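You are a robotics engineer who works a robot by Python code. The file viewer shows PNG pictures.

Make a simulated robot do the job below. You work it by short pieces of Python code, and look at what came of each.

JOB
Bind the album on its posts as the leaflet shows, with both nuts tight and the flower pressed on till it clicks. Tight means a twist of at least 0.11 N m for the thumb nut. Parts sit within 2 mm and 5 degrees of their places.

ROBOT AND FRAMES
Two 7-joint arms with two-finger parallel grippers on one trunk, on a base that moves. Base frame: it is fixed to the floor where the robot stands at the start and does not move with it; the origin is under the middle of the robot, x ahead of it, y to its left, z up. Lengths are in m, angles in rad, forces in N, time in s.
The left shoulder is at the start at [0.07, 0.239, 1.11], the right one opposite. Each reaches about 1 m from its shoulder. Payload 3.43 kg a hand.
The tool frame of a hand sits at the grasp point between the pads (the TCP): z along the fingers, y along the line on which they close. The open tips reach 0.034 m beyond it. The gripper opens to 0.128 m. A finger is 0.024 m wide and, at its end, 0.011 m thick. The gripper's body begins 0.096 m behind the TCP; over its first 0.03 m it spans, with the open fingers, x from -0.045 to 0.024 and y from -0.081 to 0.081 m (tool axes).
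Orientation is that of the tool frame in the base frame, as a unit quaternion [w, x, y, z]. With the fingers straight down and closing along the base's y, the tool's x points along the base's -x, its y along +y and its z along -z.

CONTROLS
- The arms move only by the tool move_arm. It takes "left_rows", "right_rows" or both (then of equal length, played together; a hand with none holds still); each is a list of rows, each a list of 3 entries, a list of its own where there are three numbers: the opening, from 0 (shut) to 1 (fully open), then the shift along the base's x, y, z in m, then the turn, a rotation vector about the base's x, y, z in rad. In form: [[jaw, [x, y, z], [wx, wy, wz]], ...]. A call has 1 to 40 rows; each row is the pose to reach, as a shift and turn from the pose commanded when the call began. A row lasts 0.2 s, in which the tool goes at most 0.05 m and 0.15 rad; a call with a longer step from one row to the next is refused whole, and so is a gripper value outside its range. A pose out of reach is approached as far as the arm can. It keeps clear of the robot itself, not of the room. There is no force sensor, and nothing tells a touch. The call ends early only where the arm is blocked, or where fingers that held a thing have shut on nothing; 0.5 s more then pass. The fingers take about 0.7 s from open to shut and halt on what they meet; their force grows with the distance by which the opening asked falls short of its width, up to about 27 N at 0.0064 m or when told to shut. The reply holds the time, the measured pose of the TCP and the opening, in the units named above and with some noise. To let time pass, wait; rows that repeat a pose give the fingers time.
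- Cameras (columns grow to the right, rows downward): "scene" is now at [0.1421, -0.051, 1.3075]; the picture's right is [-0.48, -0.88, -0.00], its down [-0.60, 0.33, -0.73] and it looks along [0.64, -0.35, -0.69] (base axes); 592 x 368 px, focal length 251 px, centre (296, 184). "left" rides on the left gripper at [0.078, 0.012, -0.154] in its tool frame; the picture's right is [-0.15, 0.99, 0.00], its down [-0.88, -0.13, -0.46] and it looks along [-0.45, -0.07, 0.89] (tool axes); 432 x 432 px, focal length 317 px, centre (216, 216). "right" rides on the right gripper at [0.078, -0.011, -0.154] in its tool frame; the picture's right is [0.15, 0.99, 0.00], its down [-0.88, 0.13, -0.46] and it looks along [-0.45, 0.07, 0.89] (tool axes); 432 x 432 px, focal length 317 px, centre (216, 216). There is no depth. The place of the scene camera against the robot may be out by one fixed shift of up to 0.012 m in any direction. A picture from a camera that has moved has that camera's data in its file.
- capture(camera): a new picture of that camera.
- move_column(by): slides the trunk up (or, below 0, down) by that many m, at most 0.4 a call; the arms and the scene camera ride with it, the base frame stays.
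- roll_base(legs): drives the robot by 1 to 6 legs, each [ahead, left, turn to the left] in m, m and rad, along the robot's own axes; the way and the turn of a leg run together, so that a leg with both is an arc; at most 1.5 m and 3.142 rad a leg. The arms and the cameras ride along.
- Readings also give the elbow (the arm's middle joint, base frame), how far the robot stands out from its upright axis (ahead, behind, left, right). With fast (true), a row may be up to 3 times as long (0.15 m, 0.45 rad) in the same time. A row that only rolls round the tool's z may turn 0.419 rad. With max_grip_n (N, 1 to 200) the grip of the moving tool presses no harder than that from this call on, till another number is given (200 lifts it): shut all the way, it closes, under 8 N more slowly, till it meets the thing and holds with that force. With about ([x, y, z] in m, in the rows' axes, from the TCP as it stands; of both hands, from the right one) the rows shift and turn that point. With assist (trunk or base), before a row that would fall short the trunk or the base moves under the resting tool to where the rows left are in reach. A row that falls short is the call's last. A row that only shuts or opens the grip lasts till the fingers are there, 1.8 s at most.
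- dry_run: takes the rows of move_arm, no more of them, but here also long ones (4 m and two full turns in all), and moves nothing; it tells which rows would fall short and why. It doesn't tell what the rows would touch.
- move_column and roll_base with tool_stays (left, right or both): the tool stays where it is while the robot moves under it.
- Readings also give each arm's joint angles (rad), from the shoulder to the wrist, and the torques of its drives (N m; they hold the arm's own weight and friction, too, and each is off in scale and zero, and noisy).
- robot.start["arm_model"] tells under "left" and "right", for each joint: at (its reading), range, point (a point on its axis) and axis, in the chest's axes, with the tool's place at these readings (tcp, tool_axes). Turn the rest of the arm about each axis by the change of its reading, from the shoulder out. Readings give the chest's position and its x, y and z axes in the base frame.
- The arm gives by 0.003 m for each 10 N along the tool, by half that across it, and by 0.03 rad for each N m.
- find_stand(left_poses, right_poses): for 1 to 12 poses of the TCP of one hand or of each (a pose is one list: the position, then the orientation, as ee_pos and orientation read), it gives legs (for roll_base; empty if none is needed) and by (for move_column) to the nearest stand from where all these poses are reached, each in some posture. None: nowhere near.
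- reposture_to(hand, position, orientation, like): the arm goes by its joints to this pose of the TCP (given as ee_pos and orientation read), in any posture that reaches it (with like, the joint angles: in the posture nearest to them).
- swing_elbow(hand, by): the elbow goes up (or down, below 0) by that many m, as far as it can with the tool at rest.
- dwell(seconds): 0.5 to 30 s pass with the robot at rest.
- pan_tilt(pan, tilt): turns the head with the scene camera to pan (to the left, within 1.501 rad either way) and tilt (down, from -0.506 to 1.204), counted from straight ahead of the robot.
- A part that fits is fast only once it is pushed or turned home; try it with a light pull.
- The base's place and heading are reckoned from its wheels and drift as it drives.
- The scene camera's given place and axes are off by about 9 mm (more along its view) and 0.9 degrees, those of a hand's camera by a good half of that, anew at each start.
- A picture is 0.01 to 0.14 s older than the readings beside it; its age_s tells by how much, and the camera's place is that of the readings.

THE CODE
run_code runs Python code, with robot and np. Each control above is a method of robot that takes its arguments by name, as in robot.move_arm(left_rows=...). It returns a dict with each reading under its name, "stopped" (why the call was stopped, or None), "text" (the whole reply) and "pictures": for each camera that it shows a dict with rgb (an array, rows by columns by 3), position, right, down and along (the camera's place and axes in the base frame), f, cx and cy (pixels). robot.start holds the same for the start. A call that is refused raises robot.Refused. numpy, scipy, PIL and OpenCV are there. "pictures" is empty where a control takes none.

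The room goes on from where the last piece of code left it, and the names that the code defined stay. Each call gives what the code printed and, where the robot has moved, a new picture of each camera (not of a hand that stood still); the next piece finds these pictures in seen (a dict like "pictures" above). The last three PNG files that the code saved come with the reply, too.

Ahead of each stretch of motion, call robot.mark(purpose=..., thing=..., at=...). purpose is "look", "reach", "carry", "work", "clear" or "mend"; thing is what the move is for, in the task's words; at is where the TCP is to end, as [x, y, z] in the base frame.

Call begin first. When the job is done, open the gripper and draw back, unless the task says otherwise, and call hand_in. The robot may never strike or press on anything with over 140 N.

Request:
begin()

```text
The code runs in /workdir/runs/start0.
time: 0.0
left_ee_pos: [0.4375, -0.0633, 1.1669]
left_orientation: [-0.001, 0.0, 1.0, 0.0]
left_finger_gap: 0.1282
left_joint angles: [1.918, 0.089, -1.143, 1.707, -1.138, 1.948, -1.363]
left_joint torques: [26.15, 2.78, 5.5, -1.41, 0.45, -0.54, -0.05]
left_elbow: [0.4683, 0.2475, 1.2695]
right_ee_pos: [0.3446, -0.4935, 1.0655]
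right_orientation: [-0.001, 0.0, 1.0, 0.001]
right_finger_gap: 0.128
right_joint angles: [0.358, 2.098, -0.164, 2.185, 2.105, -1.473, 0.449]
right_joint torques: [4.98, 18.17, 8.97, -5.48, 0.01, -0.1, 0.02]
right_elbow: [0.0249, -0.6128, 1.3166]
trunk travel left (down, up): [-0.59, 0.35]
robot x, y, heading: [-0.003, 0.0002, -0.001]
stands out: [0.547, 0.299, 0.315, 0.701]
chest position: [0.0045, -0.0024, 1.1097]
chest axes: [[1.0, 0.0, -0.0028], [0.0, 1.0, 0.002], [0.0028, -0.002, 1.0]]
head pan, tilt: [-0.499, 0.756]
at 0 s; pictures: scene, right, left
```

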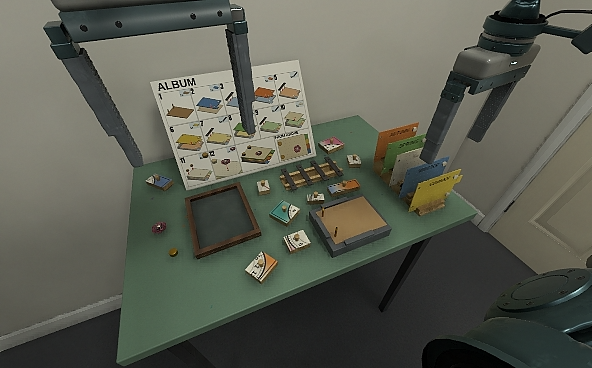

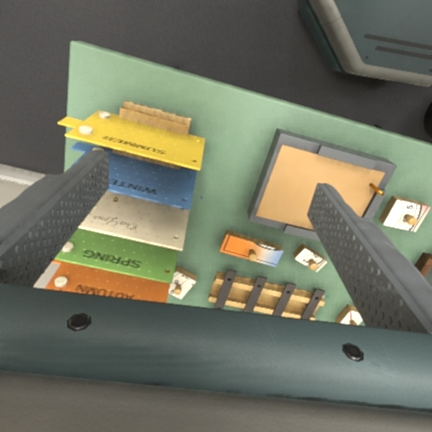

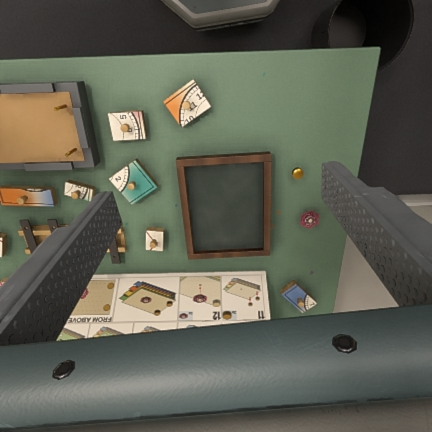

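```python
from PIL import Image
import cv2, os
print(os.getcwd())
print(robot.start.keys())
print(robot.start['text'])
for k,p in robot.start['pictures'].items():
    print(k,{a:(b if a!='rgb' else b.shape) for a,b in p.items()})
print(robot.start['arm_model'])
def save(img,name,box=None,s=3):
    if isinstance(img,dict): img=img['rgb']
    img=np.asarray(img)
    if box is not None:
        img=img[box[1]:box[3],box[0]:box[2]]
    im=cv2.resize(img.astype(np.uint8),None,fx=s,fy=s,interpolation=cv2.INTER_CUBIC)
    Image.fromarray(im).save(name)
P0=robot.start['pictures']
save(P0['scene'],'a.png',(140,50,330,200),7)
save(P0['left'],'b.png',None,3)
save(P0['right'],'c.png',None,3)
print([m for m in dir(robot) if not m.startswith('_')])
```

```text
/workdir/runs/start0
dict_keys(['stopped', 'text', 'time', 'left_ee_pos', 'left_orientation', 'left_finger_gap', 'left_joint angles', 'left_joint torques', 'left_elbow', 'right_ee_pos', 'right_orientation', 'right_finger_gap', 'right_joint angles', 'right_joint torques', 'right_elbow', 'trunk travel left (down, up)', 'robot x, y, heading', 'stands out', 'chest position', 'chest axes', 'head pan, tilt', 'pictures', 'arm_model'])
time: 0.0
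left_ee_pos: [0.4375, -0.0633, 1.1669]
left_orientation: [-0.001, 0.0, 1.0, 0.0]
left_finger_gap: 0.1282
left_joint angles: [1.918, 0.089, -1.143, 1.707, -1.138, 1.948, -1.363]
left_joint torques: [26.15, 2.78, 5.5, -1.41, 0.45, -0.54, -0.05]
left_elbow: [0.4683, 0.2475, 1.2695]
right_ee_pos: [0.3446, -0.4935, 1.0655]
right_orientation: [-0.001, 0.0, 1.0, 0.001]
right_finger_gap: 0.128
right_joint angles: [0.358, 2.098, -0.164, 2.185, 2.105, -1.473, 0.449]
right_joint torques: [4.98, 18.17, 8.97, -5.48, 0.01, -0.1, 0.02]
right_elbow: [0.0249, -0.6128, 1.3166]
trunk travel left (down, up): [-0.59, 0.35]
robot x, y, heading: [-0.003, 0.0002, -0.001]
stands out: [0.547, 0.299, 0.315, 0.701]
chest position: [0.0045, -0.0024, 1.1097]
chest axes: [[1.0, 0.0, -0.0028], [0.0, 1.0, 0.002], [0.0028, -0.002, 1.0]]
head pan, tilt: [-0.499, 0.756]
scene {'position': array([ 0.1421, -0.051 ,  1.3075]), 'right': array([-4.794e-01, -8.776e-01, -5.000e-04]), 'down': array([-0.6037,  0.3302, -0.7256]), 'along': array([ 0.6369, -0.3476, -0.6881]), 'f': 250.8, 'cx': 296.0, 'cy': 184.0, 'age_s': 0.025, 'rgb': (368, 592, 3)}
right {'position': array([ 0.2675, -0.5058,  1.2174]), 'right': array([-0.1469,  0.9891,  0.0038]), 'down': array([0.8814, 0.1292, 0.4544]), 'along': array([ 0.4489,  0.0701, -0.8908]), 'f': 317.4, 'cx': 216.0, 'cy': 216.0, 'age_s': 0.035, 'rgb': (432, 432, 3)}
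left {'position': array([ 0.3613, -0.0514,  1.3217]), 'right': array([1.470e-01, 9.892e-01, 9.000e-04]), 'down': array([ 0.881 , -0.1314,  0.4545]), 'along': array([ 0.4497, -0.0659, -0.8907]), 'f': 317.4, 'cx': 216.0, 'cy': 216.0, 'age_s': 0.03, 'rgb': (432, 432, 3)}
{'left': {'at': [1.91777, 0.08814, -1.14232, 1.70728, -1.13726, 1.94691, -1.3624], 'range': [[-1.15192, 2.96706], [-0.40143, 2.56563], [-2.56563, 2.56563], [0.03491, 2.51327], [-2.86234, 2.86234], [-2.00713, 2.00713], [-3.00197, 3.00197]], 'point': [[0.0669, 0.1656, 0.0002], [0.0669, 0.2417, 0.0001], [0.1872, 0.2531, 0.0439], [0.4656, 0.2502, 0.1599], [0.4747, 0.1511, 0.2126], [0.4304, -0.0569, 0.2971], [0.4306, -0.0571, 0.2421]], 'axis': [[0.0, -1.0, 0.002], [-0.3427, 0.0019, 0.9395], [-0.9358, -0.0887, -0.3412], [0.3461, -0.4155, -0.8412], [0.1938, 0.9089, -0.3693], [0.9784, -0.2065, 0.0051], [-0.0046, 0.0031, 1.0]], 'slides': [False, False, False, False, False, False, False], 'tcp': [0.4314, -0.0576, 0.0611], 'tool_axes': [[-1.0, -0.0004, -0.0046], [-0.0004, 1.0, -0.0031], [0.0046, -0.0031, -1.0]]}, 'right': {'at': [0.35867, 2.09701, -0.16389, 2.18602, 2.10434, -1.47288, 0.44925], 'range': [[-1.15192, 2.96706], [-0.40143, 2.56563], [-2.56563, 2.56563], [0.03491, 2.51327], [-2.86234, 2.86234], [-2.00713, 2.00713], [-3.00197, 3.00197]], 'point': [[0.0669, -0.161, 0.0009], [0.0669, -0.2372, 0.001], [0.0441, -0.3482, 0.0616], [0.0226, -0.6099, 0.2102], [0.1328, -0.5879, 0.2166], [0.3381, -0.4891, 0.1949], [0.3383, -0.4892, 0.1399]], 'axis': [[0.0, -1.0, 0.002], [-0.9354, -0.0007, -0.3536], [-0.1776, -0.8637, 0.4716], [-0.149, 0.4973, 0.8547], [0.8969, 0.4319, -0.0949], [0.4342, -0.9008, 0.0048], [0.0046, -0.0031, -1.0]], 'slides': [False, False, False, False, False, False, False], 'tcp': [0.3392, -0.4898, -0.0411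], 'tool_axes': [[-1.0, 0.0001, -0.0046], [0.0001, 1.0, -0.0031], [0.0046, -0.0031, -1.0]]}}
['Refused', 'start']
at 0 s; pictures: a.png, b.png, c.png
```

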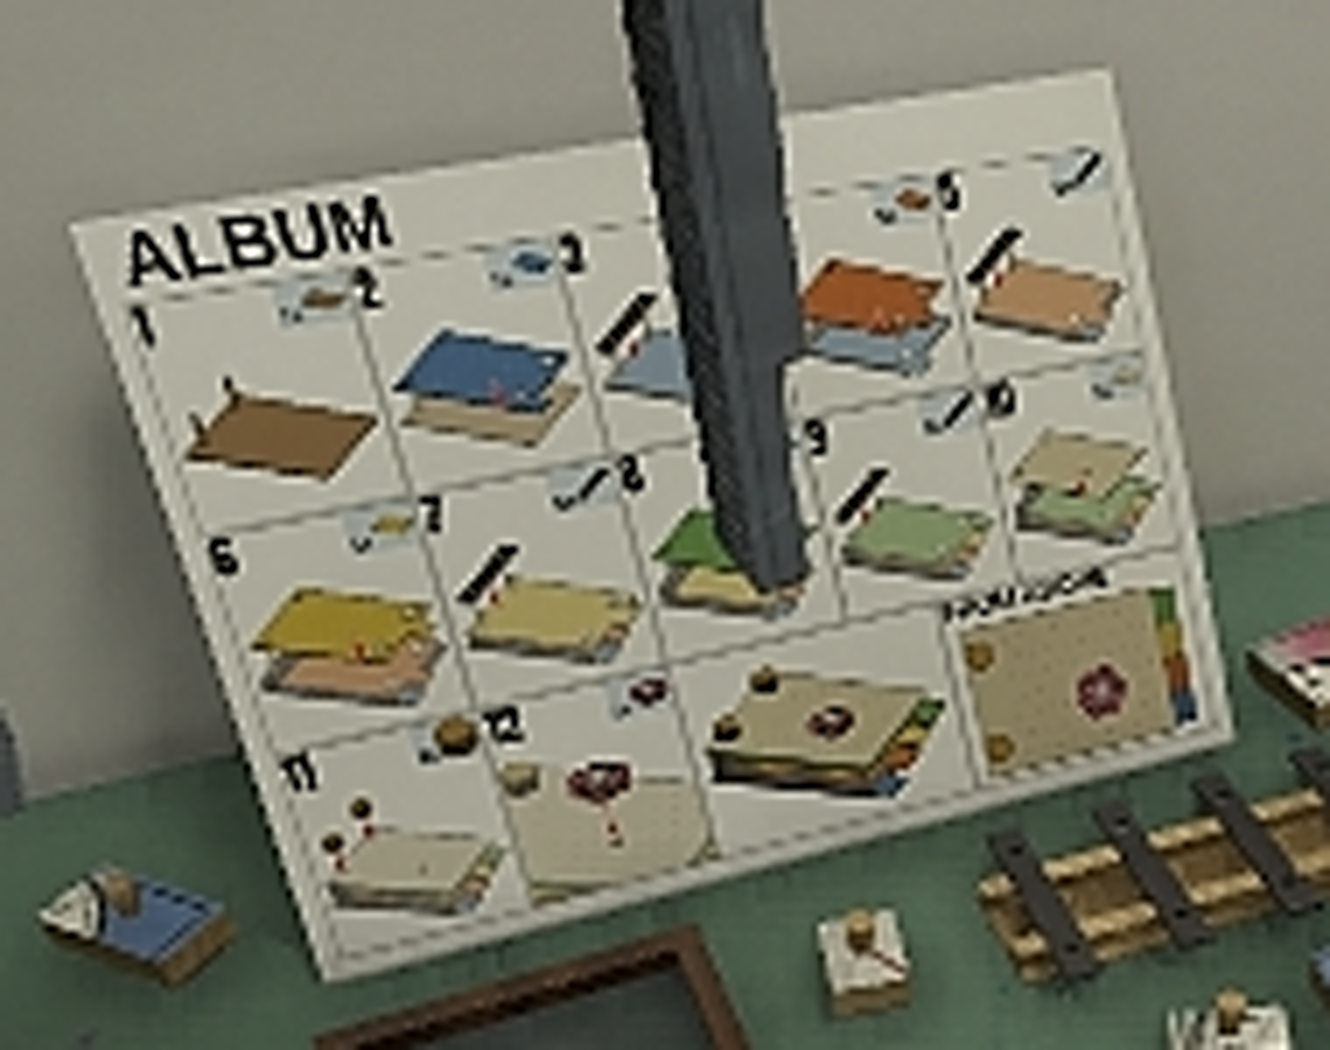

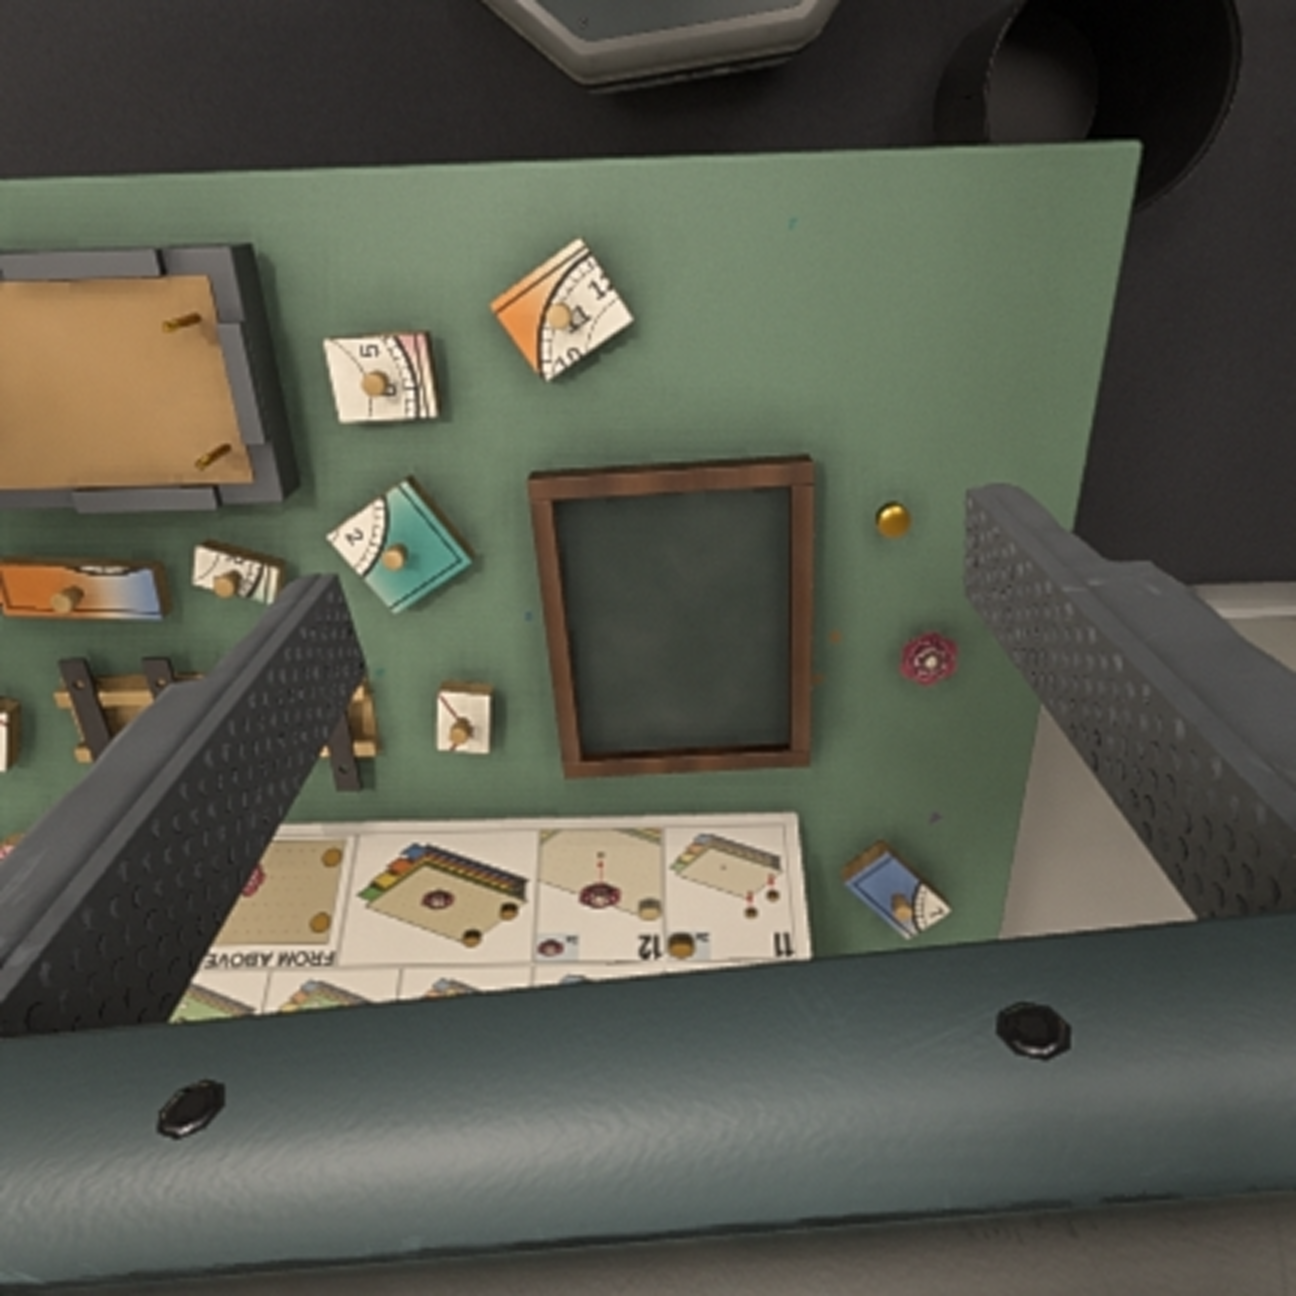

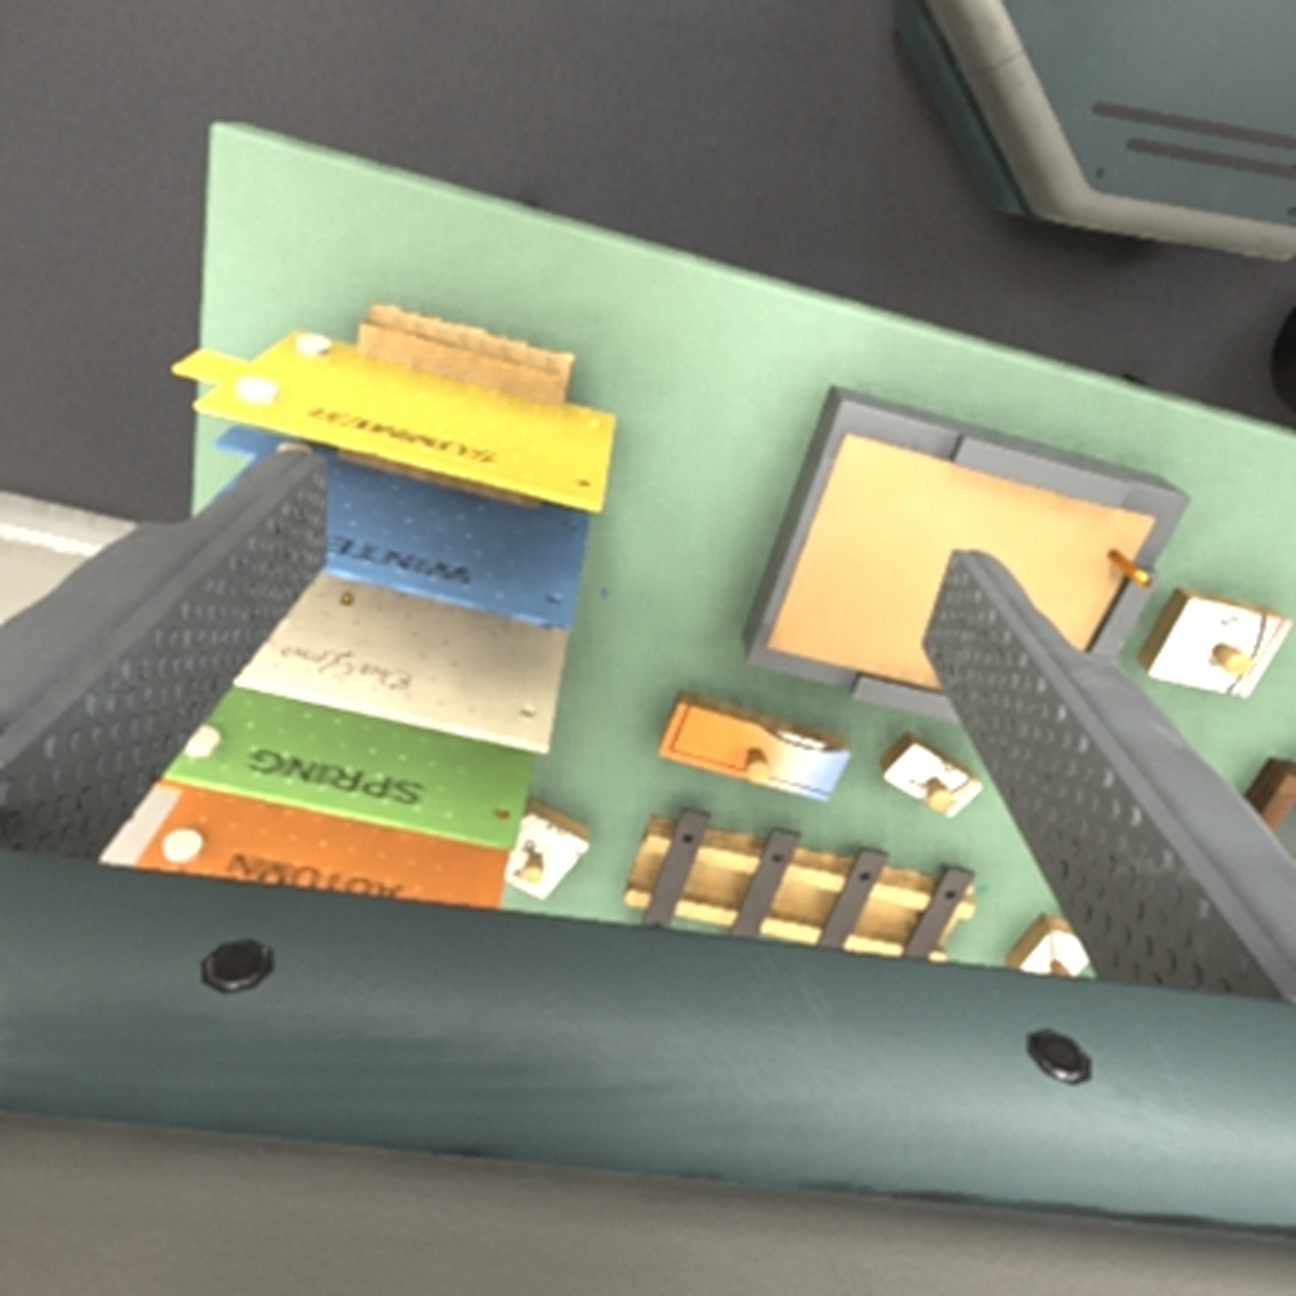

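```python
save(P0['scene'],'a.png',(110,140,300,300),7)
save(P0['scene'],'b.png',(270,100,490,280),6)
save(P0['scene'],'c.png',None,2.5)
```

```text
at 0 s; pictures: a.png, b.png, c.png
```

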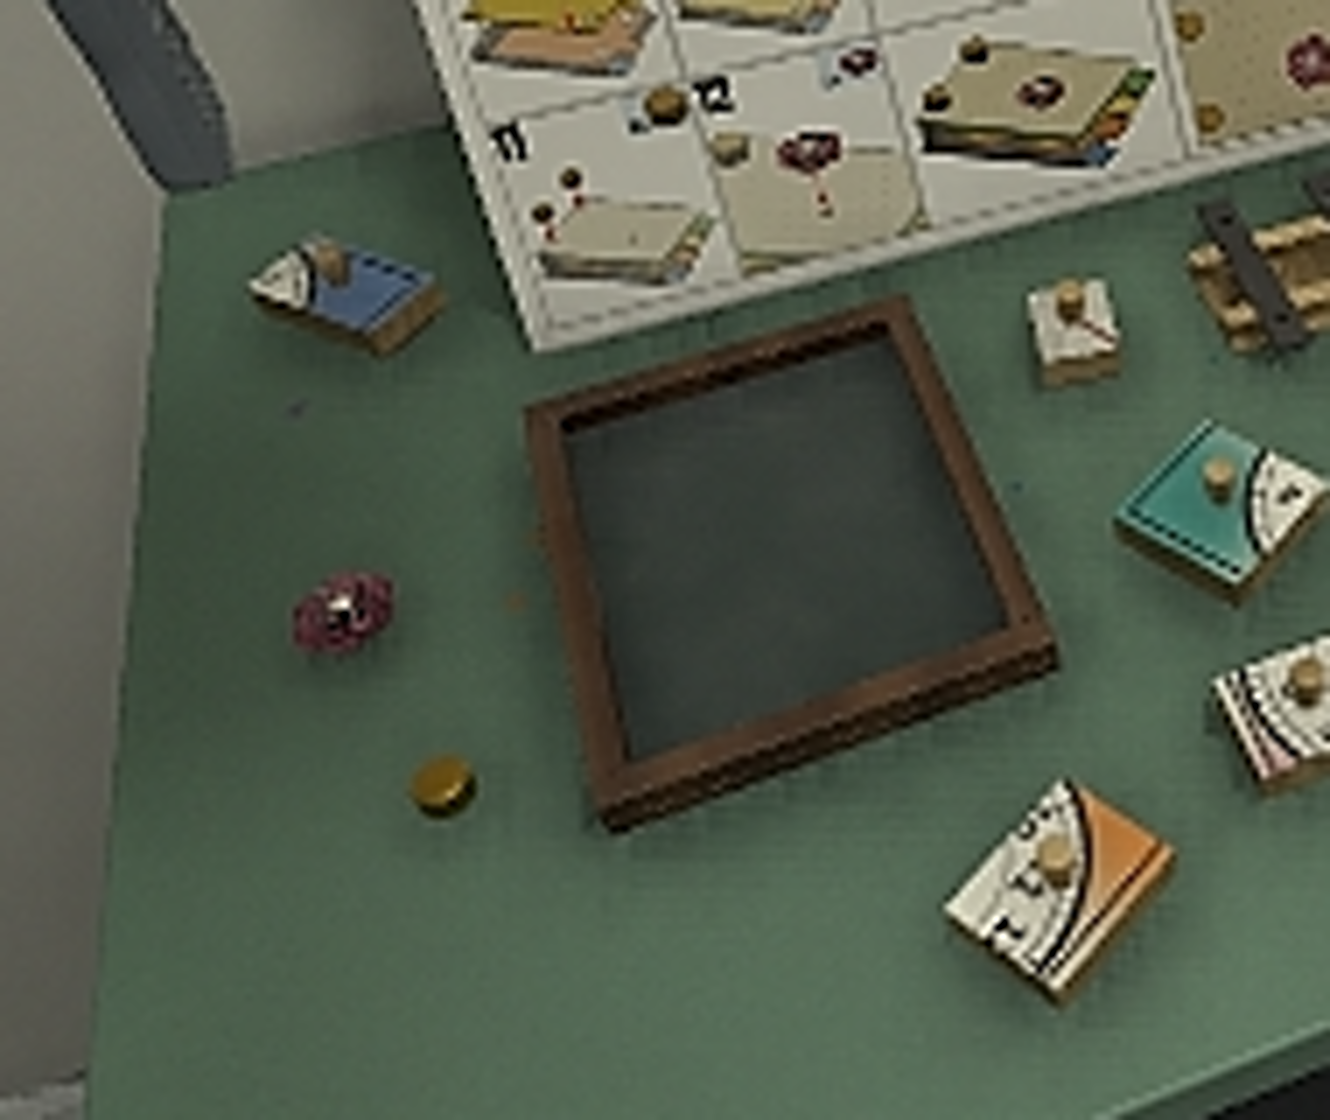

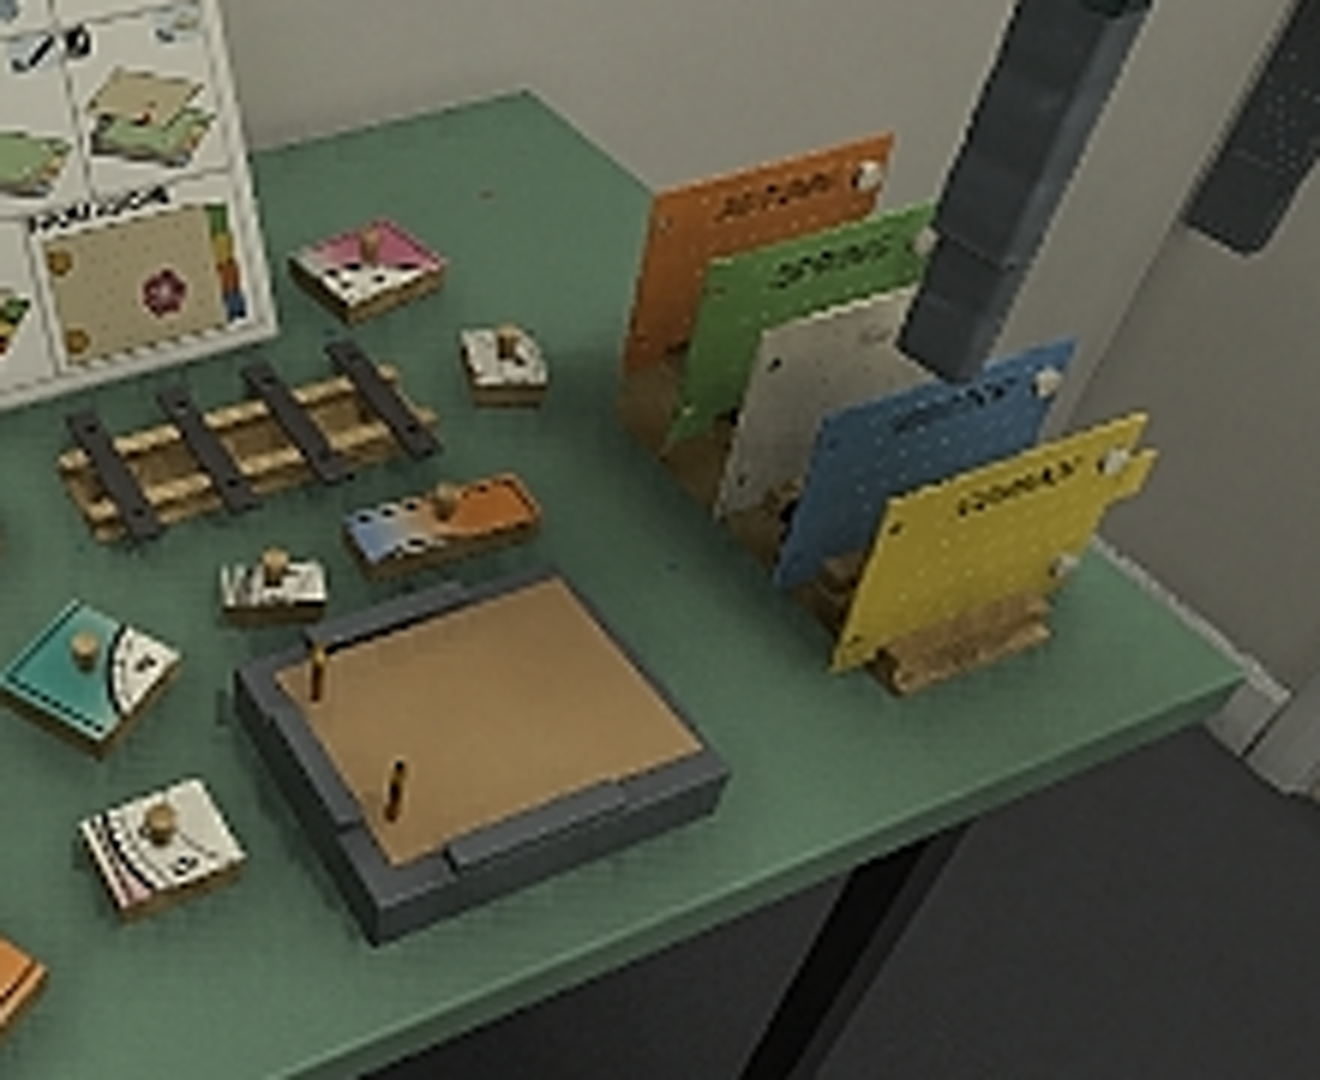

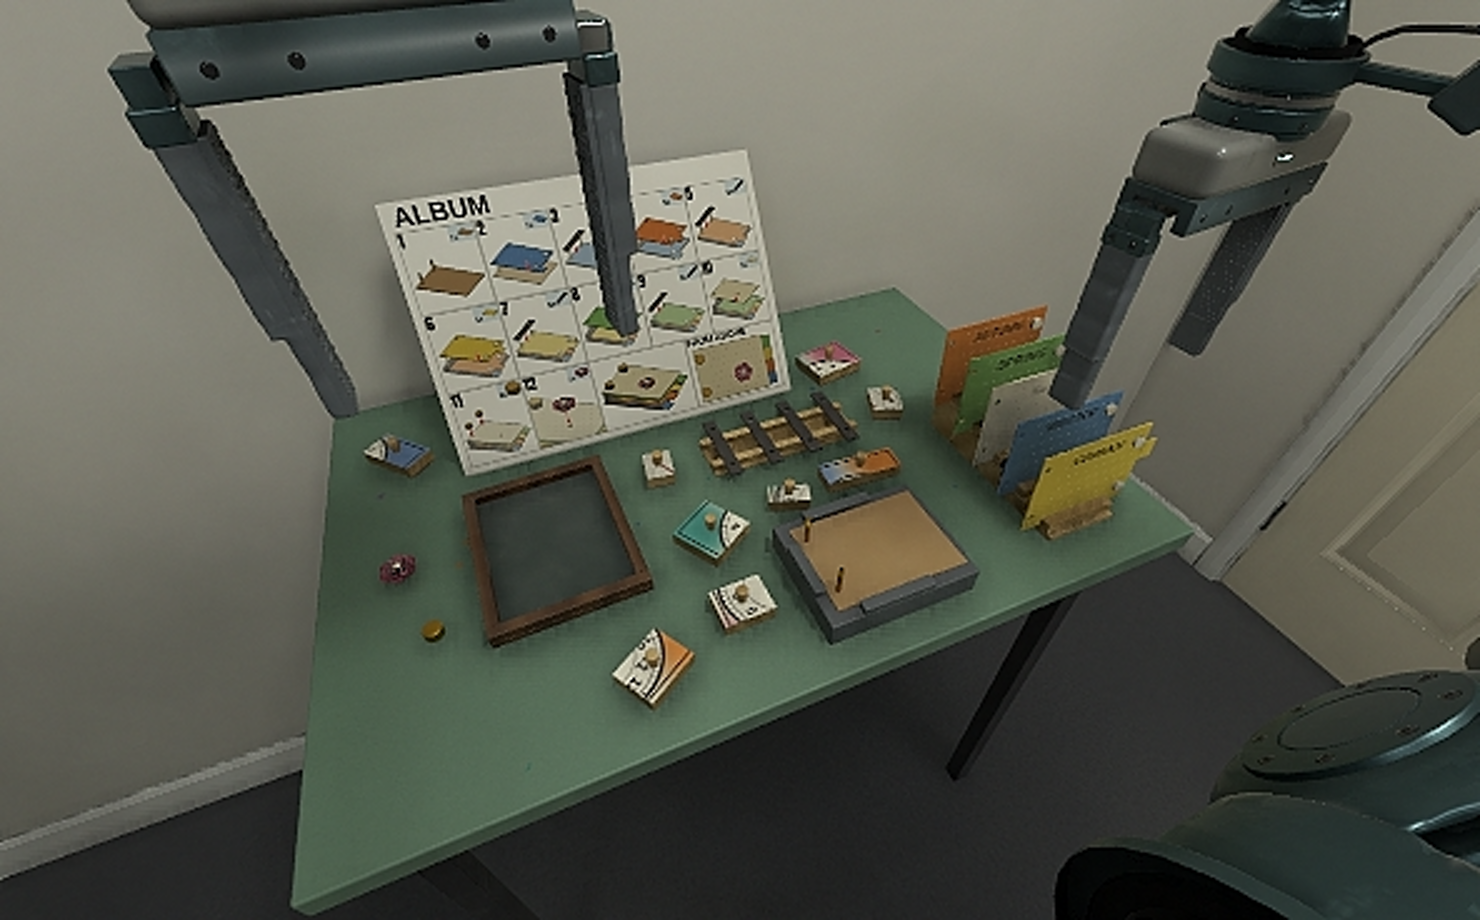

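```python
from scipy.spatial.transform import Rotation as Rot
np.set_printoptions(precision=4,suppress=True,linewidth=150)
def ray(p,u,v):
    d=np.array(p['along'])+np.array(p['right'])*(u-p['cx'])/p['f']+np.array(p['down'])*(v-p['cy'])/p['f']
    return np.array(p['position']),d/np.linalg.norm(d)
def proj(p,X):
    X=np.asarray(X,float)-p['position']
    z=X@p['along']
    return np.stack([p['cx']+p['f']*(X@p['right'])/z,p['cy']+p['f']*(X@p['down'])/z],-1)
def tri(obs):
    A=np.zeros((3,3));b=np.zeros(3)
    for p,u,v in obs:
        o,d=ray(p,u,v);M=np.eye(3)-np.outer(d,d);A+=M;b+=M@o
    X=np.linalg.solve(A,b)
    return X,[np.round(proj(p,X)-[u,v],1) for p,u,v in obs]
def onz(p,u,v,z):
    o,d=ray(p,u,v);return o+d*(z-o[2])/d[2]
S,L,R=P0['scene'],P0['left'],P0['right']
def a(u,v): return (S,110+u/7,140+v/7)
def b(u,v): return (S,270+u/6,100+v/6)
def c(u,v): return (S,u/2.5,v/2.5)
def l(u,v): return (L,u/3,v/3)
def r(u,v): return (R,u/3,v/3)
print('nut',tri([a(443,782),l(893,519)]))
print('flower',tri([a(342,608),l(931,661)]))
print('table corner near left',tri([c(292,903),l(1141,143)]))
print('table corner near right',tri([b(1247,676),r(213,124)]))
print('post near base',tri([b(392,818),l(166,326),r(1112,556)]))
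print('post near top',tri([b(400,764),l(198,319),r(1148,580)]))
print('post far base',tri([b(317,699),l(199,464)]))
print('post far top',tri([b(320,648),l(228,449)]))
print('board NL',tri([b(394,864),l(208,276),r(1155,516)]))
print('board NR',tri([b(702,746),r(847,433)]))
print('board FR',tri([b(546,579),r(767,648)]))
print('board FL',tri([b(274,678),l(252,482)]))
print('yellow top left',tri([b(889,500),r(602,513)]))
print('yellow top right',tri([b(1146,412),r(194,407)]))
print('yellow bot left',tri([b(832,673),r(615,416)]))
print('yellow hole top',tri([b(896,527),r(583,483)]))
print('blue top left',tri([b(827,414),r(572,630)]))
print('cover top left',tri([b(765,331),r(549,752)]))
print('green top left',tri([b(711,260),r(514,849)]))
print('spacer 1 near hole',tri([b(141,517),r(950,894)]))
print('spacer 4 near hole',tri([b(416,432),r(688,838),l(80,683)]))
print('spacer 1 far hole',tri([b(88,430),l(343,770)]))
print('leaflet BL',tri([a(537,350),l(797,814)]))
```

```text
nut (array([0.5725, 0.06  , 0.7729]), [array([-3.4,  0.8]), array([-4.2,  0. ])])
flower (array([0.6797, 0.0839, 0.7617]), [array([-3.3,  0.5]), array([-4. , -0.2])])
table corner near left (array([0.3886, 0.1859, 0.7777]), [array([-6.9,  2. ]), array([-7.1,  0.6])])
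table corner near right (array([ 0.2821, -0.6677,  0.8059]), [array([1.6, 0.7]), array([1.2, 3.5])])
post near base (array([ 0.3904, -0.2879,  0.8372]), [array([ 0.3, -2. ]), array([ 2. , -5.4]), array([-2.5,  2.5])])
post near top (array([ 0.3917, -0.2787,  0.857 ]), [array([-3.9,  2.9]), array([-8.3, -1.2]), array([-0.9,  2.5])])
post far base (array([ 0.4725, -0.3153,  0.8007]), [array([ 1.6, -1.3]), array([ 3.3, -0.9])])
post far top (array([ 0.4564, -0.2872,  0.8533]), [array([-3.3,  2.1]), array([-6.7,  0.8])])
board NL (array([ 0.3731, -0.2716,  0.8305]), [array([-1.9,  0.8]), array([-3.6, -3.7]), array([-2.2,  3.2])])
board NR (array([ 0.354, -0.41 ,  0.836]), [array([0.8, 0.7]), array([0.1, 1.9])])
board FR (array([ 0.4586, -0.4204,  0.8278]), [array([0.6, 0.8]), array([0.1, 1.8])])
board FL (array([ 0.4866, -0.2955,  0.8045]), [array([-0.5,  0.4]), array([-1.1,  0.2])])
yellow top left (array([ 0.3769, -0.5042,  0.9064]), [array([0.6, 0.5]), array([0.1, 1.6])])
yellow top right (array([ 0.3619, -0.6392,  0.9067]), [array([1.2, 0.8]), array([0.8, 3.2])])
yellow bot left (array([ 0.3665, -0.5035,  0.8133]), [array([0.8, 0.7]), array([0.2, 2. ])])
yellow hole top (array([ 0.373 , -0.512 ,  0.8907]), [array([0.8, 0.7]), array([0.2, 2.2])])
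blue top left (array([ 0.4176, -0.5093,  0.9174]), [array([0.5, 0.6]), array([0.1, 1.8])])
cover top left (array([ 0.4599, -0.512 ,  0.9305]), [array([0.3, 0.4]), array([-0.,  1.])])
green top left (array([ 0.5016, -0.5204,  0.9367]), [array([0.4, 0.7]), array([-0.1,  2. ])])
spacer 1 near hole (array([ 0.5941, -0.2892,  0.8157]), [array([-0.1, -0.3]), array([-0. , -0.6])])
spacer 4 near hole (array([ 0.5858, -0.4376,  0.8116]), [array([-1.4,  0.2]), array([-1.4,  2.1]), array([-1.7, -2.5])])
spacer 1 far hole (array([ 0.6947, -0.3106,  0.7834]), [array([-0.2,  0.1]), array([-0.4,  0.1])])
leaflet BL (array([ 0.8041, -0.0109,  0.7469]), [array([-2.1,  0.4]), array([-2.8,  0. ])])
at 0 s; pictures: none, as the robot has not moved
```

```python
print('leg foot',onz(*c(955,778),0)); 
for uv in [(1200,575),(1340,675),(1150,520),(300,765),(0,880)]: print('wall',onz(*c(*uv),0))
print('base corner',onz(*l(590,92),0.15),onz(*l(790,55),0.15),onz(*r(1050,220),0.15), 'bin',onz(*l(1040,90),0.0))
for n,uv in dict(FL=(332,415),FR=(896,289),NR=(1195,533),NL=(292,903),leafBL=(466,475),leafBR=(790,390)).items(): print(n,onz(*c(*uv),0.78))
AM=robot.start['arm_model']
def fk(arm,q,full=False):
    m=AM[arm];Rm=np.eye(3);t=np.zeros(3);pts=[];axs=[]
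    for i in range(7):
        p=np.array(m['point'][i]);ax=np.array(m['axis'][i]);ax=ax/np.linalg.norm(ax)
        pts.append(Rm@p+t);axs.append(Rm@ax)
        Ri=Rot.from_rotvec(ax*(q[i]-m['at'][i])).as_matrix()
        t=t+Rm@(p-Ri@p);Rm=Rm@Ri
    P=Rm@np.array(m['tcp'])+t;Rt=Rm@np.array(m['tool_axes']).T
    if full: return P,Rt,np.array(pts),np.array(axs)
    return P,Rt
for arm in ['left','right']:
    P,Rt,pts,axs=fk(arm,AM[arm]['at'],True)
    print(arm,np.linalg.norm(pts[3]-pts[1]),np.linalg.norm(pts[5]-pts[3]),np.linalg.norm(P-pts[5]))
    print(fk(arm,np.zeros(7),True))
for i in range(3):
    r_=robot.capture(camera='left'); print(r_['text'], r_['pictures']['left']['position'],r_['pictures']['left']['along'])
print(r_.keys())
```

```text
leg foot [ 0.348  -0.6465  0.    ]
wall [ 0.4198 -1.5325  0.    ]
wall [ 0.1018 -1.5493  0.    ]
wall [ 0.6004 -1.5862  0.    ]
wall [0.996  0.4878 0.    ]
wall [1.0315 0.9621 0.    ]
base corner [ 0.2866 -0.1015  0.15  ] [0.2844 0.1118 0.15  ] [ 0.2584 -0.0864  0.15  ] bin [0.3544 0.4266 0.    ]
FL [0.9654 0.1148 0.78  ]
FR [ 0.8761 -0.7567  0.78  ]
NR [ 0.2914 -0.6966  0.78  ]
NL [0.3851 0.1743 0.78  ]
leafBL [ 0.7644 -0.0182  0.78  ]
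leafBR [ 0.7208 -0.4458  0.78  ]
left 0.42961608442887705 0.3381912033155209 0.23600315675854847
(array([ 0.0695,  0.2398, -1.001 ]), array([[-1.    , -0.    ,  0.0028],
       [-0.    ,  1.    , -0.002 ],
       [-0.0028, -0.002 , -1.    ]]), array([[ 0.0669,  0.1656,  0.0002],
       [ 0.0669,  0.2417,  0.    ],
       [ 0.0673,  0.2414, -0.1285],
       [ 0.1007,  0.2409, -0.4283],
       [ 0.0683,  0.2407, -0.5361],
       [ 0.069 ,  0.2402, -0.7649],
       [ 0.0691,  0.2401, -0.8199]]), array([[ 0.    , -1.    ,  0.002 ],
       [ 1.    ,  0.    ,  0.0028],
       [-0.0028,  0.002 ,  1.    ],
       [-0.0001, -1.    ,  0.002 ],
       [-0.0027,  0.0019,  1.    ],
       [-0.    , -1.    ,  0.002 ],
       [-0.0028,  0.002 ,  1.    ]]))
right 0.42968874781637 0.33818187414466794 0.23600360166743217
(array([ 0.0698, -0.2394, -1.    ]), array([[-1.    , -0.0001,  0.0027],
       [-0.    ,  1.    , -0.0022],
       [-0.0027, -0.0022, -1.    ]]), array([[ 0.0669, -0.161 ,  0.0009],
       [ 0.0669, -0.2372,  0.001 ],
       [ 0.0673, -0.2375, -0.1275],
       [ 0.1008, -0.2381, -0.4273],
       [ 0.0685, -0.2384, -0.5352],
       [ 0.0691, -0.2389, -0.764 ],
       [ 0.0692, -0.2389, -0.819 ]]), array([[ 0.    , -1.    ,  0.002 ],
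       [-1.    ,  0.    , -0.0027],
       [ 0.0028, -0.0021, -1.    ],
       [ 0.    , -1.    ,  0.0021],
       [ 0.0027, -0.0021, -1.    ],
       [ 0.0001, -1.    ,  0.0022],
       [ 0.0027, -0.0022, -1.    ]]))
taken [ 0.3613 -0.0514  1.3217] [ 0.4497 -0.0659 -0.8907]
taken [ 0.3613 -0.0514  1.3217] [ 0.4497 -0.0659 -0.8907]
taken [ 0.3613 -0.0514  1.3217] [ 0.4497 -0.0659 -0.8907]
dict_keys(['stopped', 'text', 'taken', 'pictures'])
at 0 s; pictures: none, as the robot has not moved
```

```python
from scipy.optimize import least_squares
RNG={k:np.array(AM[k]['range']) for k in AM}
def jac(arm,q):
    P,Rt,pts,axs=fk(arm,q,True)
    J=np.vstack([np.cross(axs,P-pts).T,axs.T]);return P,Rt,J,pts
def ik(arm,P,Rt,q0,it=80,center=0.0):
    q=np.array(q0,float);lo,hi=RNG[arm].T;mid=(lo+hi)/2;half=(hi-lo)/2
    for k in range(it):
        p,Rc,J,pts=jac(arm,q)
        e=np.r_[P-p,0.3*Rot.from_matrix(Rt@Rc.T).as_rotvec()]
        Jw=J.copy();Jw[3:]*=0.3
        Ji=Jw.T@np.linalg.inv(Jw@Jw.T+1e-4*np.eye(6))
        dq=Ji@e
        if center and k<it-10:
            g=-((q-mid)/half)**7
            dq+=center*(np.eye(7)-Ji@Jw)@g
        n=np.abs(dq).max()
        if n>0.3: dq*=0.3/n
        q=np.clip(q+dq,lo,hi)
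        if not center and np.linalg.norm(e)<1e-5: break
    return q,np.linalg.norm(e)
def margin(arm,q):
    lo,hi=RNG[arm].T;return np.minimum(q-lo,hi-q)
rs=np.random.RandomState(0)
def best_ik(arm,P,Rt,n=6):
    out=[]
    for k in range(n):
        q0=np.array(AM[arm]['at']) if k==0 else rs.uniform(*RNG[arm].T)
        q,e=ik(arm,P,Rt,q0,60,0.3)
        if e<1e-3: out.append((margin(arm,q).min(),q,k))
    out.sort(key=lambda x:-x[0]);return out
def Rxz(x,z):
    x=np.array(x,float);z=np.array(z,float);z/=np.linalg.norm(z);x=x-z*(x@z);x/=np.linalg.norm(x)
    return np.stack([x,np.cross(z,x),z],1)
def Rz(a): return Rot.from_rotvec([0,0,a]).as_matrix()
def Ry(a): return Rot.from_rotvec([0,a,0]).as_matrix()
def Rx(a): return Rot.from_rotvec([a,0,0]).as_matrix()
D=np.pi/180
T=Rz(-6.5*D)
i1=robot.capture(camera='left')['pictures']['left']['rgb'].astype(float);i2=robot.capture(camera='left')['pictures']['left']['rgb'].astype(float)
print('noise',(i1-i2).std())
for by,bz in [(-0.28,1.11),(-0.35,1.11),(-0.35,1.2)]:
    ch=np.array([0.0045,by,bz]);print('---',ch)
    for phi in [0,30,60,90]:
        for x in [0.36,0.53]:
            z=T@np.array([0,np.cos(phi*D),-np.sin(phi*D)]);xx=T@np.array([0,np.sin(phi*D),np.cos(phi*D)])
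            for sg in [1,-1]:
                o=best_ik('right',np.array([x,-0.65,0.89])-ch,Rxz(sg*xx,z),4)
                print(phi,x,sg,[(round(m,2),np.round(q,2),k) for m,q,k in o[:1]],[(round(m,2),np.round(q,2)) for m,q,k in o if k==0])
```

```text
noise 1.4559045656488843
--- [ 0.0045 -0.28    1.11  ]
0 0.36 1 [(np.float64(0.55), array([-0.4 ,  0.88,  0.44,  1.9 , -0.63,  1.46, -1.42]), 1)] []
0 0.36 -1 [(np.float64(0.39), array([-0.27,  0.71,  0.53,  1.9 ,  2.39, -1.61, -1.24]), 3)] []
0 0.53 1 [(np.float64(0.0), array([ 1.58,  1.24, -2.24,  1.5 , -2.86, -1.3 ,  0.88]), 3)] []
0 0.53 -1 [(np.float64(0.4), array([ 0.25,  0.75,  0.13,  1.5 ,  2.29, -1.61, -1.29]), 0)] [(np.float64(0.4), array([ 0.25,  0.75,  0.13,  1.5 ,  2.29, -1.61, -1.29]))]
30 0.36 1 [(np.float64(0.4), array([-0.49,  1.09,  0.58,  2.11, -0.95,  1.39, -1.17]), 1)] [(np.float64(0.28), array([ 1.28,  1.74, -1.64,  2.11,  2.58, -0.98,  1.51]))]
30 0.36 -1 [(np.float64(0.4), array([-0.52,  1.11,  0.58,  2.11, -0.94,  1.36,  1.95]), 1)] [(np.float64(0.32), array([ 1.48,  1.75, -1.81,  2.11,  2.54, -1.  , -1.59]))]
30 0.53 1 [(np.float64(0.74), array([ 0.53,  1.24, -0.52,  1.7 , -0.86,  1.27, -1.3 ]), 2)] []
30 0.53 -1 [(np.float64(0.62), array([ 0.41,  1.13, -0.28,  1.7 ,  2.16, -1.38, -1.21]), 0)] [(np.float64(0.62), array([ 0.41,  1.13, -0.28,  1.7 ,  2.16, -1.38, -1.21]))]
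60 0.36 1 [(np.float64(0.18), array([ 0.19,  1.85, -0.47,  2.33,  2.09, -0.86,  2.08]), 0)] [(np.float64(0.18), array([ 0.19,  1.85, -0.47,  2.33,  2.09, -0.86,  2.08]))]
60 0.36 -1 [(np.float64(0.18), array([ 0.4 ,  1.77, -0.6 ,  2.33,  2.02, -0.97, -0.99]), 1)] [(np.float64(0.18), array([ 0.76,  1.7 , -0.89,  2.33,  1.98, -1.06, -0.94]))]
60 0.53 1 [(np.float64(0.58), array([ 0.96,  1.24, -0.85,  1.87,  1.84, -1.43,  2.25]), 2)] [(np.float64(0.35), array([-0.81,  2.02,  0.49,  1.87,  2.32, -0.88,  1.92]))]
60 0.53 -1 [(np.float64(0.59), array([ 0.98,  1.24, -0.88,  1.87, -1.29,  1.41,  2.24]), 3)] [(np.float64(0.34), array([-0.82,  2.01,  0.5 ,  1.87,  2.31, -0.89, -1.21]))]
90 0.36 1 [(np.float64(0.02), array([-0.41,  2.14,  0.13,  2.49,  1.66, -0.97,  2.73]), 0)] [(np.float64(0.02), array([-0.41,  2.14,  0.13,  2.49,  1.66, -0.97,  2.73]))]
90 0.36 -1 [(np.float64(0.02), array([-0.45,  2.03,  0.25,  2.49,  1.65, -1.1 , -0.4 ]), 0)] [(np.float64(0.02), array([-0.45,  2.03,  0.25,  2.49,  1.65, -1.1 , -0.4 ]))]
90 0.53 1 [(np.float64(0.45), array([ 1.76,  1.11, -1.78,  1.99,  1.64, -1.5 ,  2.56]), 1)] [(np.float64(0.26), array([-0.78,  2.31,  0.46,  1.99,  1.91, -0.98,  2.44]))]
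90 0.53 -1 [(np.float64(0.44), array([ 1.64,  1.11, -1.63,  1.99,  1.61, -1.57, -0.58]), 1)] [(np.float64(0.29), array([-0.81,  2.27,  0.52,  1.99,  1.88, -1.03, -0.68]))]
--- [ 0.0045 -0.35    1.11  ]
0 0.36 1 [(np.float64(0.44), array([-0.15,  1.58, -0.55,  2.07,  0.09,  0.99, -2.32]), 3)] []
0 0.36 -1 [(np.float64(0.44), array([-0.36,  0.82,  0.35,  2.07, -0.73,  1.32,  1.8 ]), 3)] []
0 0.53 1 [(np.float64(0.58), array([ 0.22,  0.75,  0.01,  1.66,  2.28, -1.41,  1.87]), 2)] []
0 0.53 -1 [(np.float64(0.53), array([ 0.23,  0.68,  0.09,  1.66,  2.22, -1.48, -1.21]), 0)] [(np.float64(0.53), array([ 0.23,  0.68,  0.09,  1.66,  2.22, -1.48, -1.21]))]
30 0.36 1 [(np.float64(0.24), array([ 0.81,  1.68, -1.22,  2.27,  2.54, -0.75,  1.6 ]), 2)] [(np.float64(0.24), array([ 0.89,  1.68, -1.29,  2.27,  2.53, -0.75,  1.62]))]
30 0.36 -1 [(np.float64(0.24), array([ 1.24,  1.67, -1.61,  2.27,  2.48, -0.78, -1.47]), 0)] [(np.float64(0.24), array([ 1.24,  1.67, -1.61,  2.27,  2.48, -0.78, -1.47]))]
30 0.53 1 [(np.float64(0.65), array([ 0.42,  1.  , -0.24,  1.84, -1.13,  1.36, -1.02]), 2)] []
30 0.53 -1 [(np.float64(0.67), array([ 0.44,  1.04, -0.29,  1.84,  2.04, -1.31, -1.04]), 0)] [(np.float64(0.67), array([ 0.44,  1.04, -0.29,  1.84,  2.04, -1.31, -1.04]))]
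60 0.36 1 [(np.float64(0.05), array([-0.29,  2.04, -0.1 ,  2.46,  2.05, -0.56,  2.25]), 0)] [(np.float64(0.05), array([-0.29,  2.04, -0.1 ,  2.46,  2.05, -0.56,  2.25]))]
60 0.36 -1 [(np.float64(0.05), array([ 2.1 , -0.2 ,  2.17,  2.46,  1.37,  1.37, -0.32]), 3)] [(np.float64(0.05), array([ 0.55,  1.52, -0.58,  2.46,  1.81, -1.14, -0.6 ]))]
60 0.53 1 [(np.float64(0.53), array([ 1.55,  1.21, -1.59,  1.98,  1.91, -1.14,  2.37]), 1)] [(np.float64(0.3), array([-0.85,  2.14,  0.52,  1.98,  2.3 , -0.73,  2.07]))]
60 0.53 -1 [(np.float64(0.29), array([-0.87,  2.12,  0.55,  1.98,  2.28, -0.75, -1.05]), 0)] [(np.float64(0.29), array([-0.87,  2.12,  0.55,  1.98,  2.28, -0.75, -1.05]))]
90 0.36 1 [] []
90 0.36 -1 [] []
90 0.53 1 [(np.float64(0.27), array([ 1.66,  0.98, -1.66,  2.04,  1.62, -1.54,  2.74]), 3)] [(np.float64(0.15), array([-0.85,  2.41,  0.57,  2.04,  1.9 , -0.96,  2.62]))]
90 0.53 -1 [(np.float64(0.47), array([ 1.69,  0.98, -1.69,  2.04,  1.62, -1.52, -0.41]), 3)] [(np.float64(0.19), array([-0.89,  2.37,  0.64,  2.04,  1.86, -1.02, -0.5 ]))]
--- [ 0.0045 -0.35    1.2   ]
0 0.36 1 [(np.float64(0.52), array([-0.32,  0.64,  0.3 ,  1.9 ,  2.26, -1.49,  1.7 ]), 0)] [(np.float64(0.52), array([-0.32,  0.64,  0.3 ,  1.9 ,  2.26, -1.49,  1.7 ]))]
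0 0.36 -1 [(np.float64(0.61), array([ 0.56,  1.43, -1.42,  1.9 ,  0.08,  1.03,  0.68]), 1)] [(np.float64(0.41), array([-0.39,  0.88,  0.12,  1.9 ,  2.45, -1.28, -1.66]))]
0 0.53 1 [(np.float64(0.58), array([ 0.19,  0.73, -0.11,  1.49, -0.84,  1.43, -1.51]), 3)] []
0 0.53 -1 [(np.float64(0.72), array([ 0.26,  0.9 , -0.39,  1.49, -0.61,  1.28,  1.47]), 3)] [(np.float64(0.49), array([ 0.19,  0.64,  0.01,  1.49,  2.2 , -1.52, -1.44]))]
30 0.36 1 [(np.float64(0.34), array([-0.37,  0.94,  0.27,  2.17, -1.2 ,  1.29, -1.16]), 2)] [(np.float64(0.32), array([-0.14,  1.57, -0.5 ,  2.17,  2.54, -0.65,  1.39]))]
30 0.36 -1 [(np.float64(0.34), array([-0.78,  1.93, -0.15,  2.17,  0.19,  0.56,  0.61]), 2)] [(np.float64(0.32), array([ 0.82,  1.57, -1.45,  2.17,  2.54, -0.65, -1.74]))]
30 0.53 1 [(np.float64(0.74), array([ 0.44,  1.1 , -0.57,  1.75,  2.12, -1.12,  1.85]), 2)] []
30 0.53 -1 [(np.float64(0.76), array([ 0.34,  1.  , -0.37,  1.75,  2.01, -1.24, -1.22]), 0)] [(np.float64(0.76), array([ 0.34,  1.  , -0.37,  1.75,  2.01, -1.24, -1.22]))]
60 0.36 1 [(np.float64(0.1), array([-0.69,  2.18, -0.1 ,  2.41,  1.89, -0.19,  2.25]), 0)] [(np.float64(0.1), array([-0.69,  2.18, -0.1 ,  2.41,  1.89, -0.19,  2.25]))]
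60 0.36 -1 [(np.float64(0.1), array([-0.73,  2.37, -0.2 ,  2.41,  0.76,  0.09,  0.27]), 3)] [(np.float64(0.1), array([ 0.45,  1.47, -0.78,  2.41,  1.58, -0.98, -0.66]))]
60 0.53 1 [(np.float64(0.57), array([ 0.72,  1.07, -0.74,  1.94, -1.54,  1.36, -0.79]), 2)] [(np.float64(0.12), array([-1.03,  2.19,  0.46,  1.94,  2.32, -0.53,  1.95]))]
60 0.53 -1 [(np.float64(0.57), array([ 0.8 ,  1.11, -0.86,  1.94, -1.5 ,  1.3 ,  2.35]), 3)] [(np.float64(0.11), array([-1.04,  2.19,  0.48,  1.94,  2.3 , -0.54, -1.18]))]
90 0.36 1 [] []
90 0.36 -1 [] []
90 0.53 1 [(np.float64(0.49), array([ 1.55,  0.97, -1.76,  2.02, -1.67,  1.39, -0.4 ]), 3)] [(np.float64(0.1), array([-1.02,  2.46,  0.51,  2.02,  1.74, -0.8 ,  2.72]))]
90 0.53 -1 [(np.float64(0.11), array([-1.04,  2.44,  0.55,  2.02,  1.72, -0.83, -0.41]), 0)] [(np.float64(0.11), array([-1.04,  2.44,  0.55,  2.02,  1.72, -0.83, -0.41]))]
at 0 s; pictures: none, as the robot has not moved
```

```python
def quat2R(q): return Rot.from_quat([q[1],q[2],q[3],q[0]]).as_matrix()
def R2quat(Rm):
    q=Rot.from_matrix(Rm).as_quat();return [float(q[3]),float(q[0]),float(q[1]),float(q[2])]
def cap(cam,n=4):
    ps=[robot.capture(camera=cam)['pictures'][cam] for i in range(n)]
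    p=dict(ps[-1]);p['f32']=np.mean([x['rgb'].astype(np.float32) for x in ps],0);p['rgb']=np.clip(p['f32']+.5,0,255).astype(np.uint8);p['cam']=cam
    return p
PICS={}
for k in ['scene','left','right']: PICS['s0_'+k]=cap(k)
robot.mark(purpose='reach',thing='stand in front of the album and page rack',at=[0.345,-0.81,1.065])
r1=robot.roll_base(legs=[[0,-0.32,0]])
print(r1['text'])
robot.mark(purpose='look',thing='album, leaflet and parts',at=[0.345,-0.81,1.065])
r1=robot.pan_tilt(pan=-0.05,tilt=0.85)
print(r1['text'])
```

```text
time: 2.7
left_ee_pos: [0.4389, -0.38, 1.168]
left_orientation: [0.0, -0.002, 1.0, 0.001]
left_finger_gap: 0.1282
left_joint angles: [1.918, 0.087, -1.143, 1.705, -1.136, 1.948, -1.363]
left_joint torques: [26.13, 2.72, 6.32, -1.31, 0.44, -0.52, -0.12]
left_elbow: [0.468, -0.0687, 1.2668]
right_ee_pos: [0.3487, -0.8117, 1.0632]
right_orientation: [-0.002, -0.001, 1.0, 0.002]
right_finger_gap: 0.128
right_joint angles: [0.36, 2.096, -0.166, 2.185, 2.105, -1.473, 0.449]
right_joint torques: [5.36, 18.6, 8.87, -4.11, 0.2, 0.1, 0.12]
right_elbow: [0.0298, -0.931, 1.3177]
trunk travel left (down, up): [-0.59, 0.35]
robot x, y, heading: [-0.0005, -0.3178, -0.001]
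stands out: [0.547, 0.299, 0.313, 0.703]
chest position: [0.0032, -0.322, 1.1096]
chest axes: [[1.0, 0.0043, -0.0028], [-0.0043, 1.0, 0.0028], [0.0028, -0.0028, 1.0]]
head pan, tilt: [-0.501, 0.756]
time: 4.0
left_ee_pos: [0.4397, -0.3788, 1.1676]
left_orientation: [0.0, -0.002, 1.0, 0.001]
left_finger_gap: 0.1282
left_joint angles: [1.918, 0.087, -1.143, 1.705, -1.136, 1.948, -1.363]
left_joint torques: [26.33, 2.5, 5.25, -1.23, 0.4, -0.53, -0.07]
left_elbow: [0.4673, -0.066, 1.2694]
right_ee_pos: [0.3478, -0.8106, 1.0647]
right_orientation: [-0.002, -0.001, 1.0, 0.001]
right_finger_gap: 0.128
right_joint angles: [0.36, 2.096, -0.166, 2.185, 2.105, -1.473, 0.449]
right_joint torques: [5.65, 17.16, 8.43, -5.62, 0.14, -0.01, 0.06]
right_elbow: [0.029, -0.9311, 1.3174]
trunk travel left (down, up): [-0.59, 0.35]
robot x, y, heading: [-0.0005, -0.3177, 0.001]
stands out: [0.547, 0.299, 0.314, 0.702]
chest position: [0.0035, -0.322, 1.1096]
chest axes: [[1.0, 0.0045, -0.0028], [-0.0045, 1.0, 0.002], [0.0028, -0.002, 1.0]]
head pan, tilt: [-0.051, 0.85]
at 4 s; pictures: scene, right, left
```

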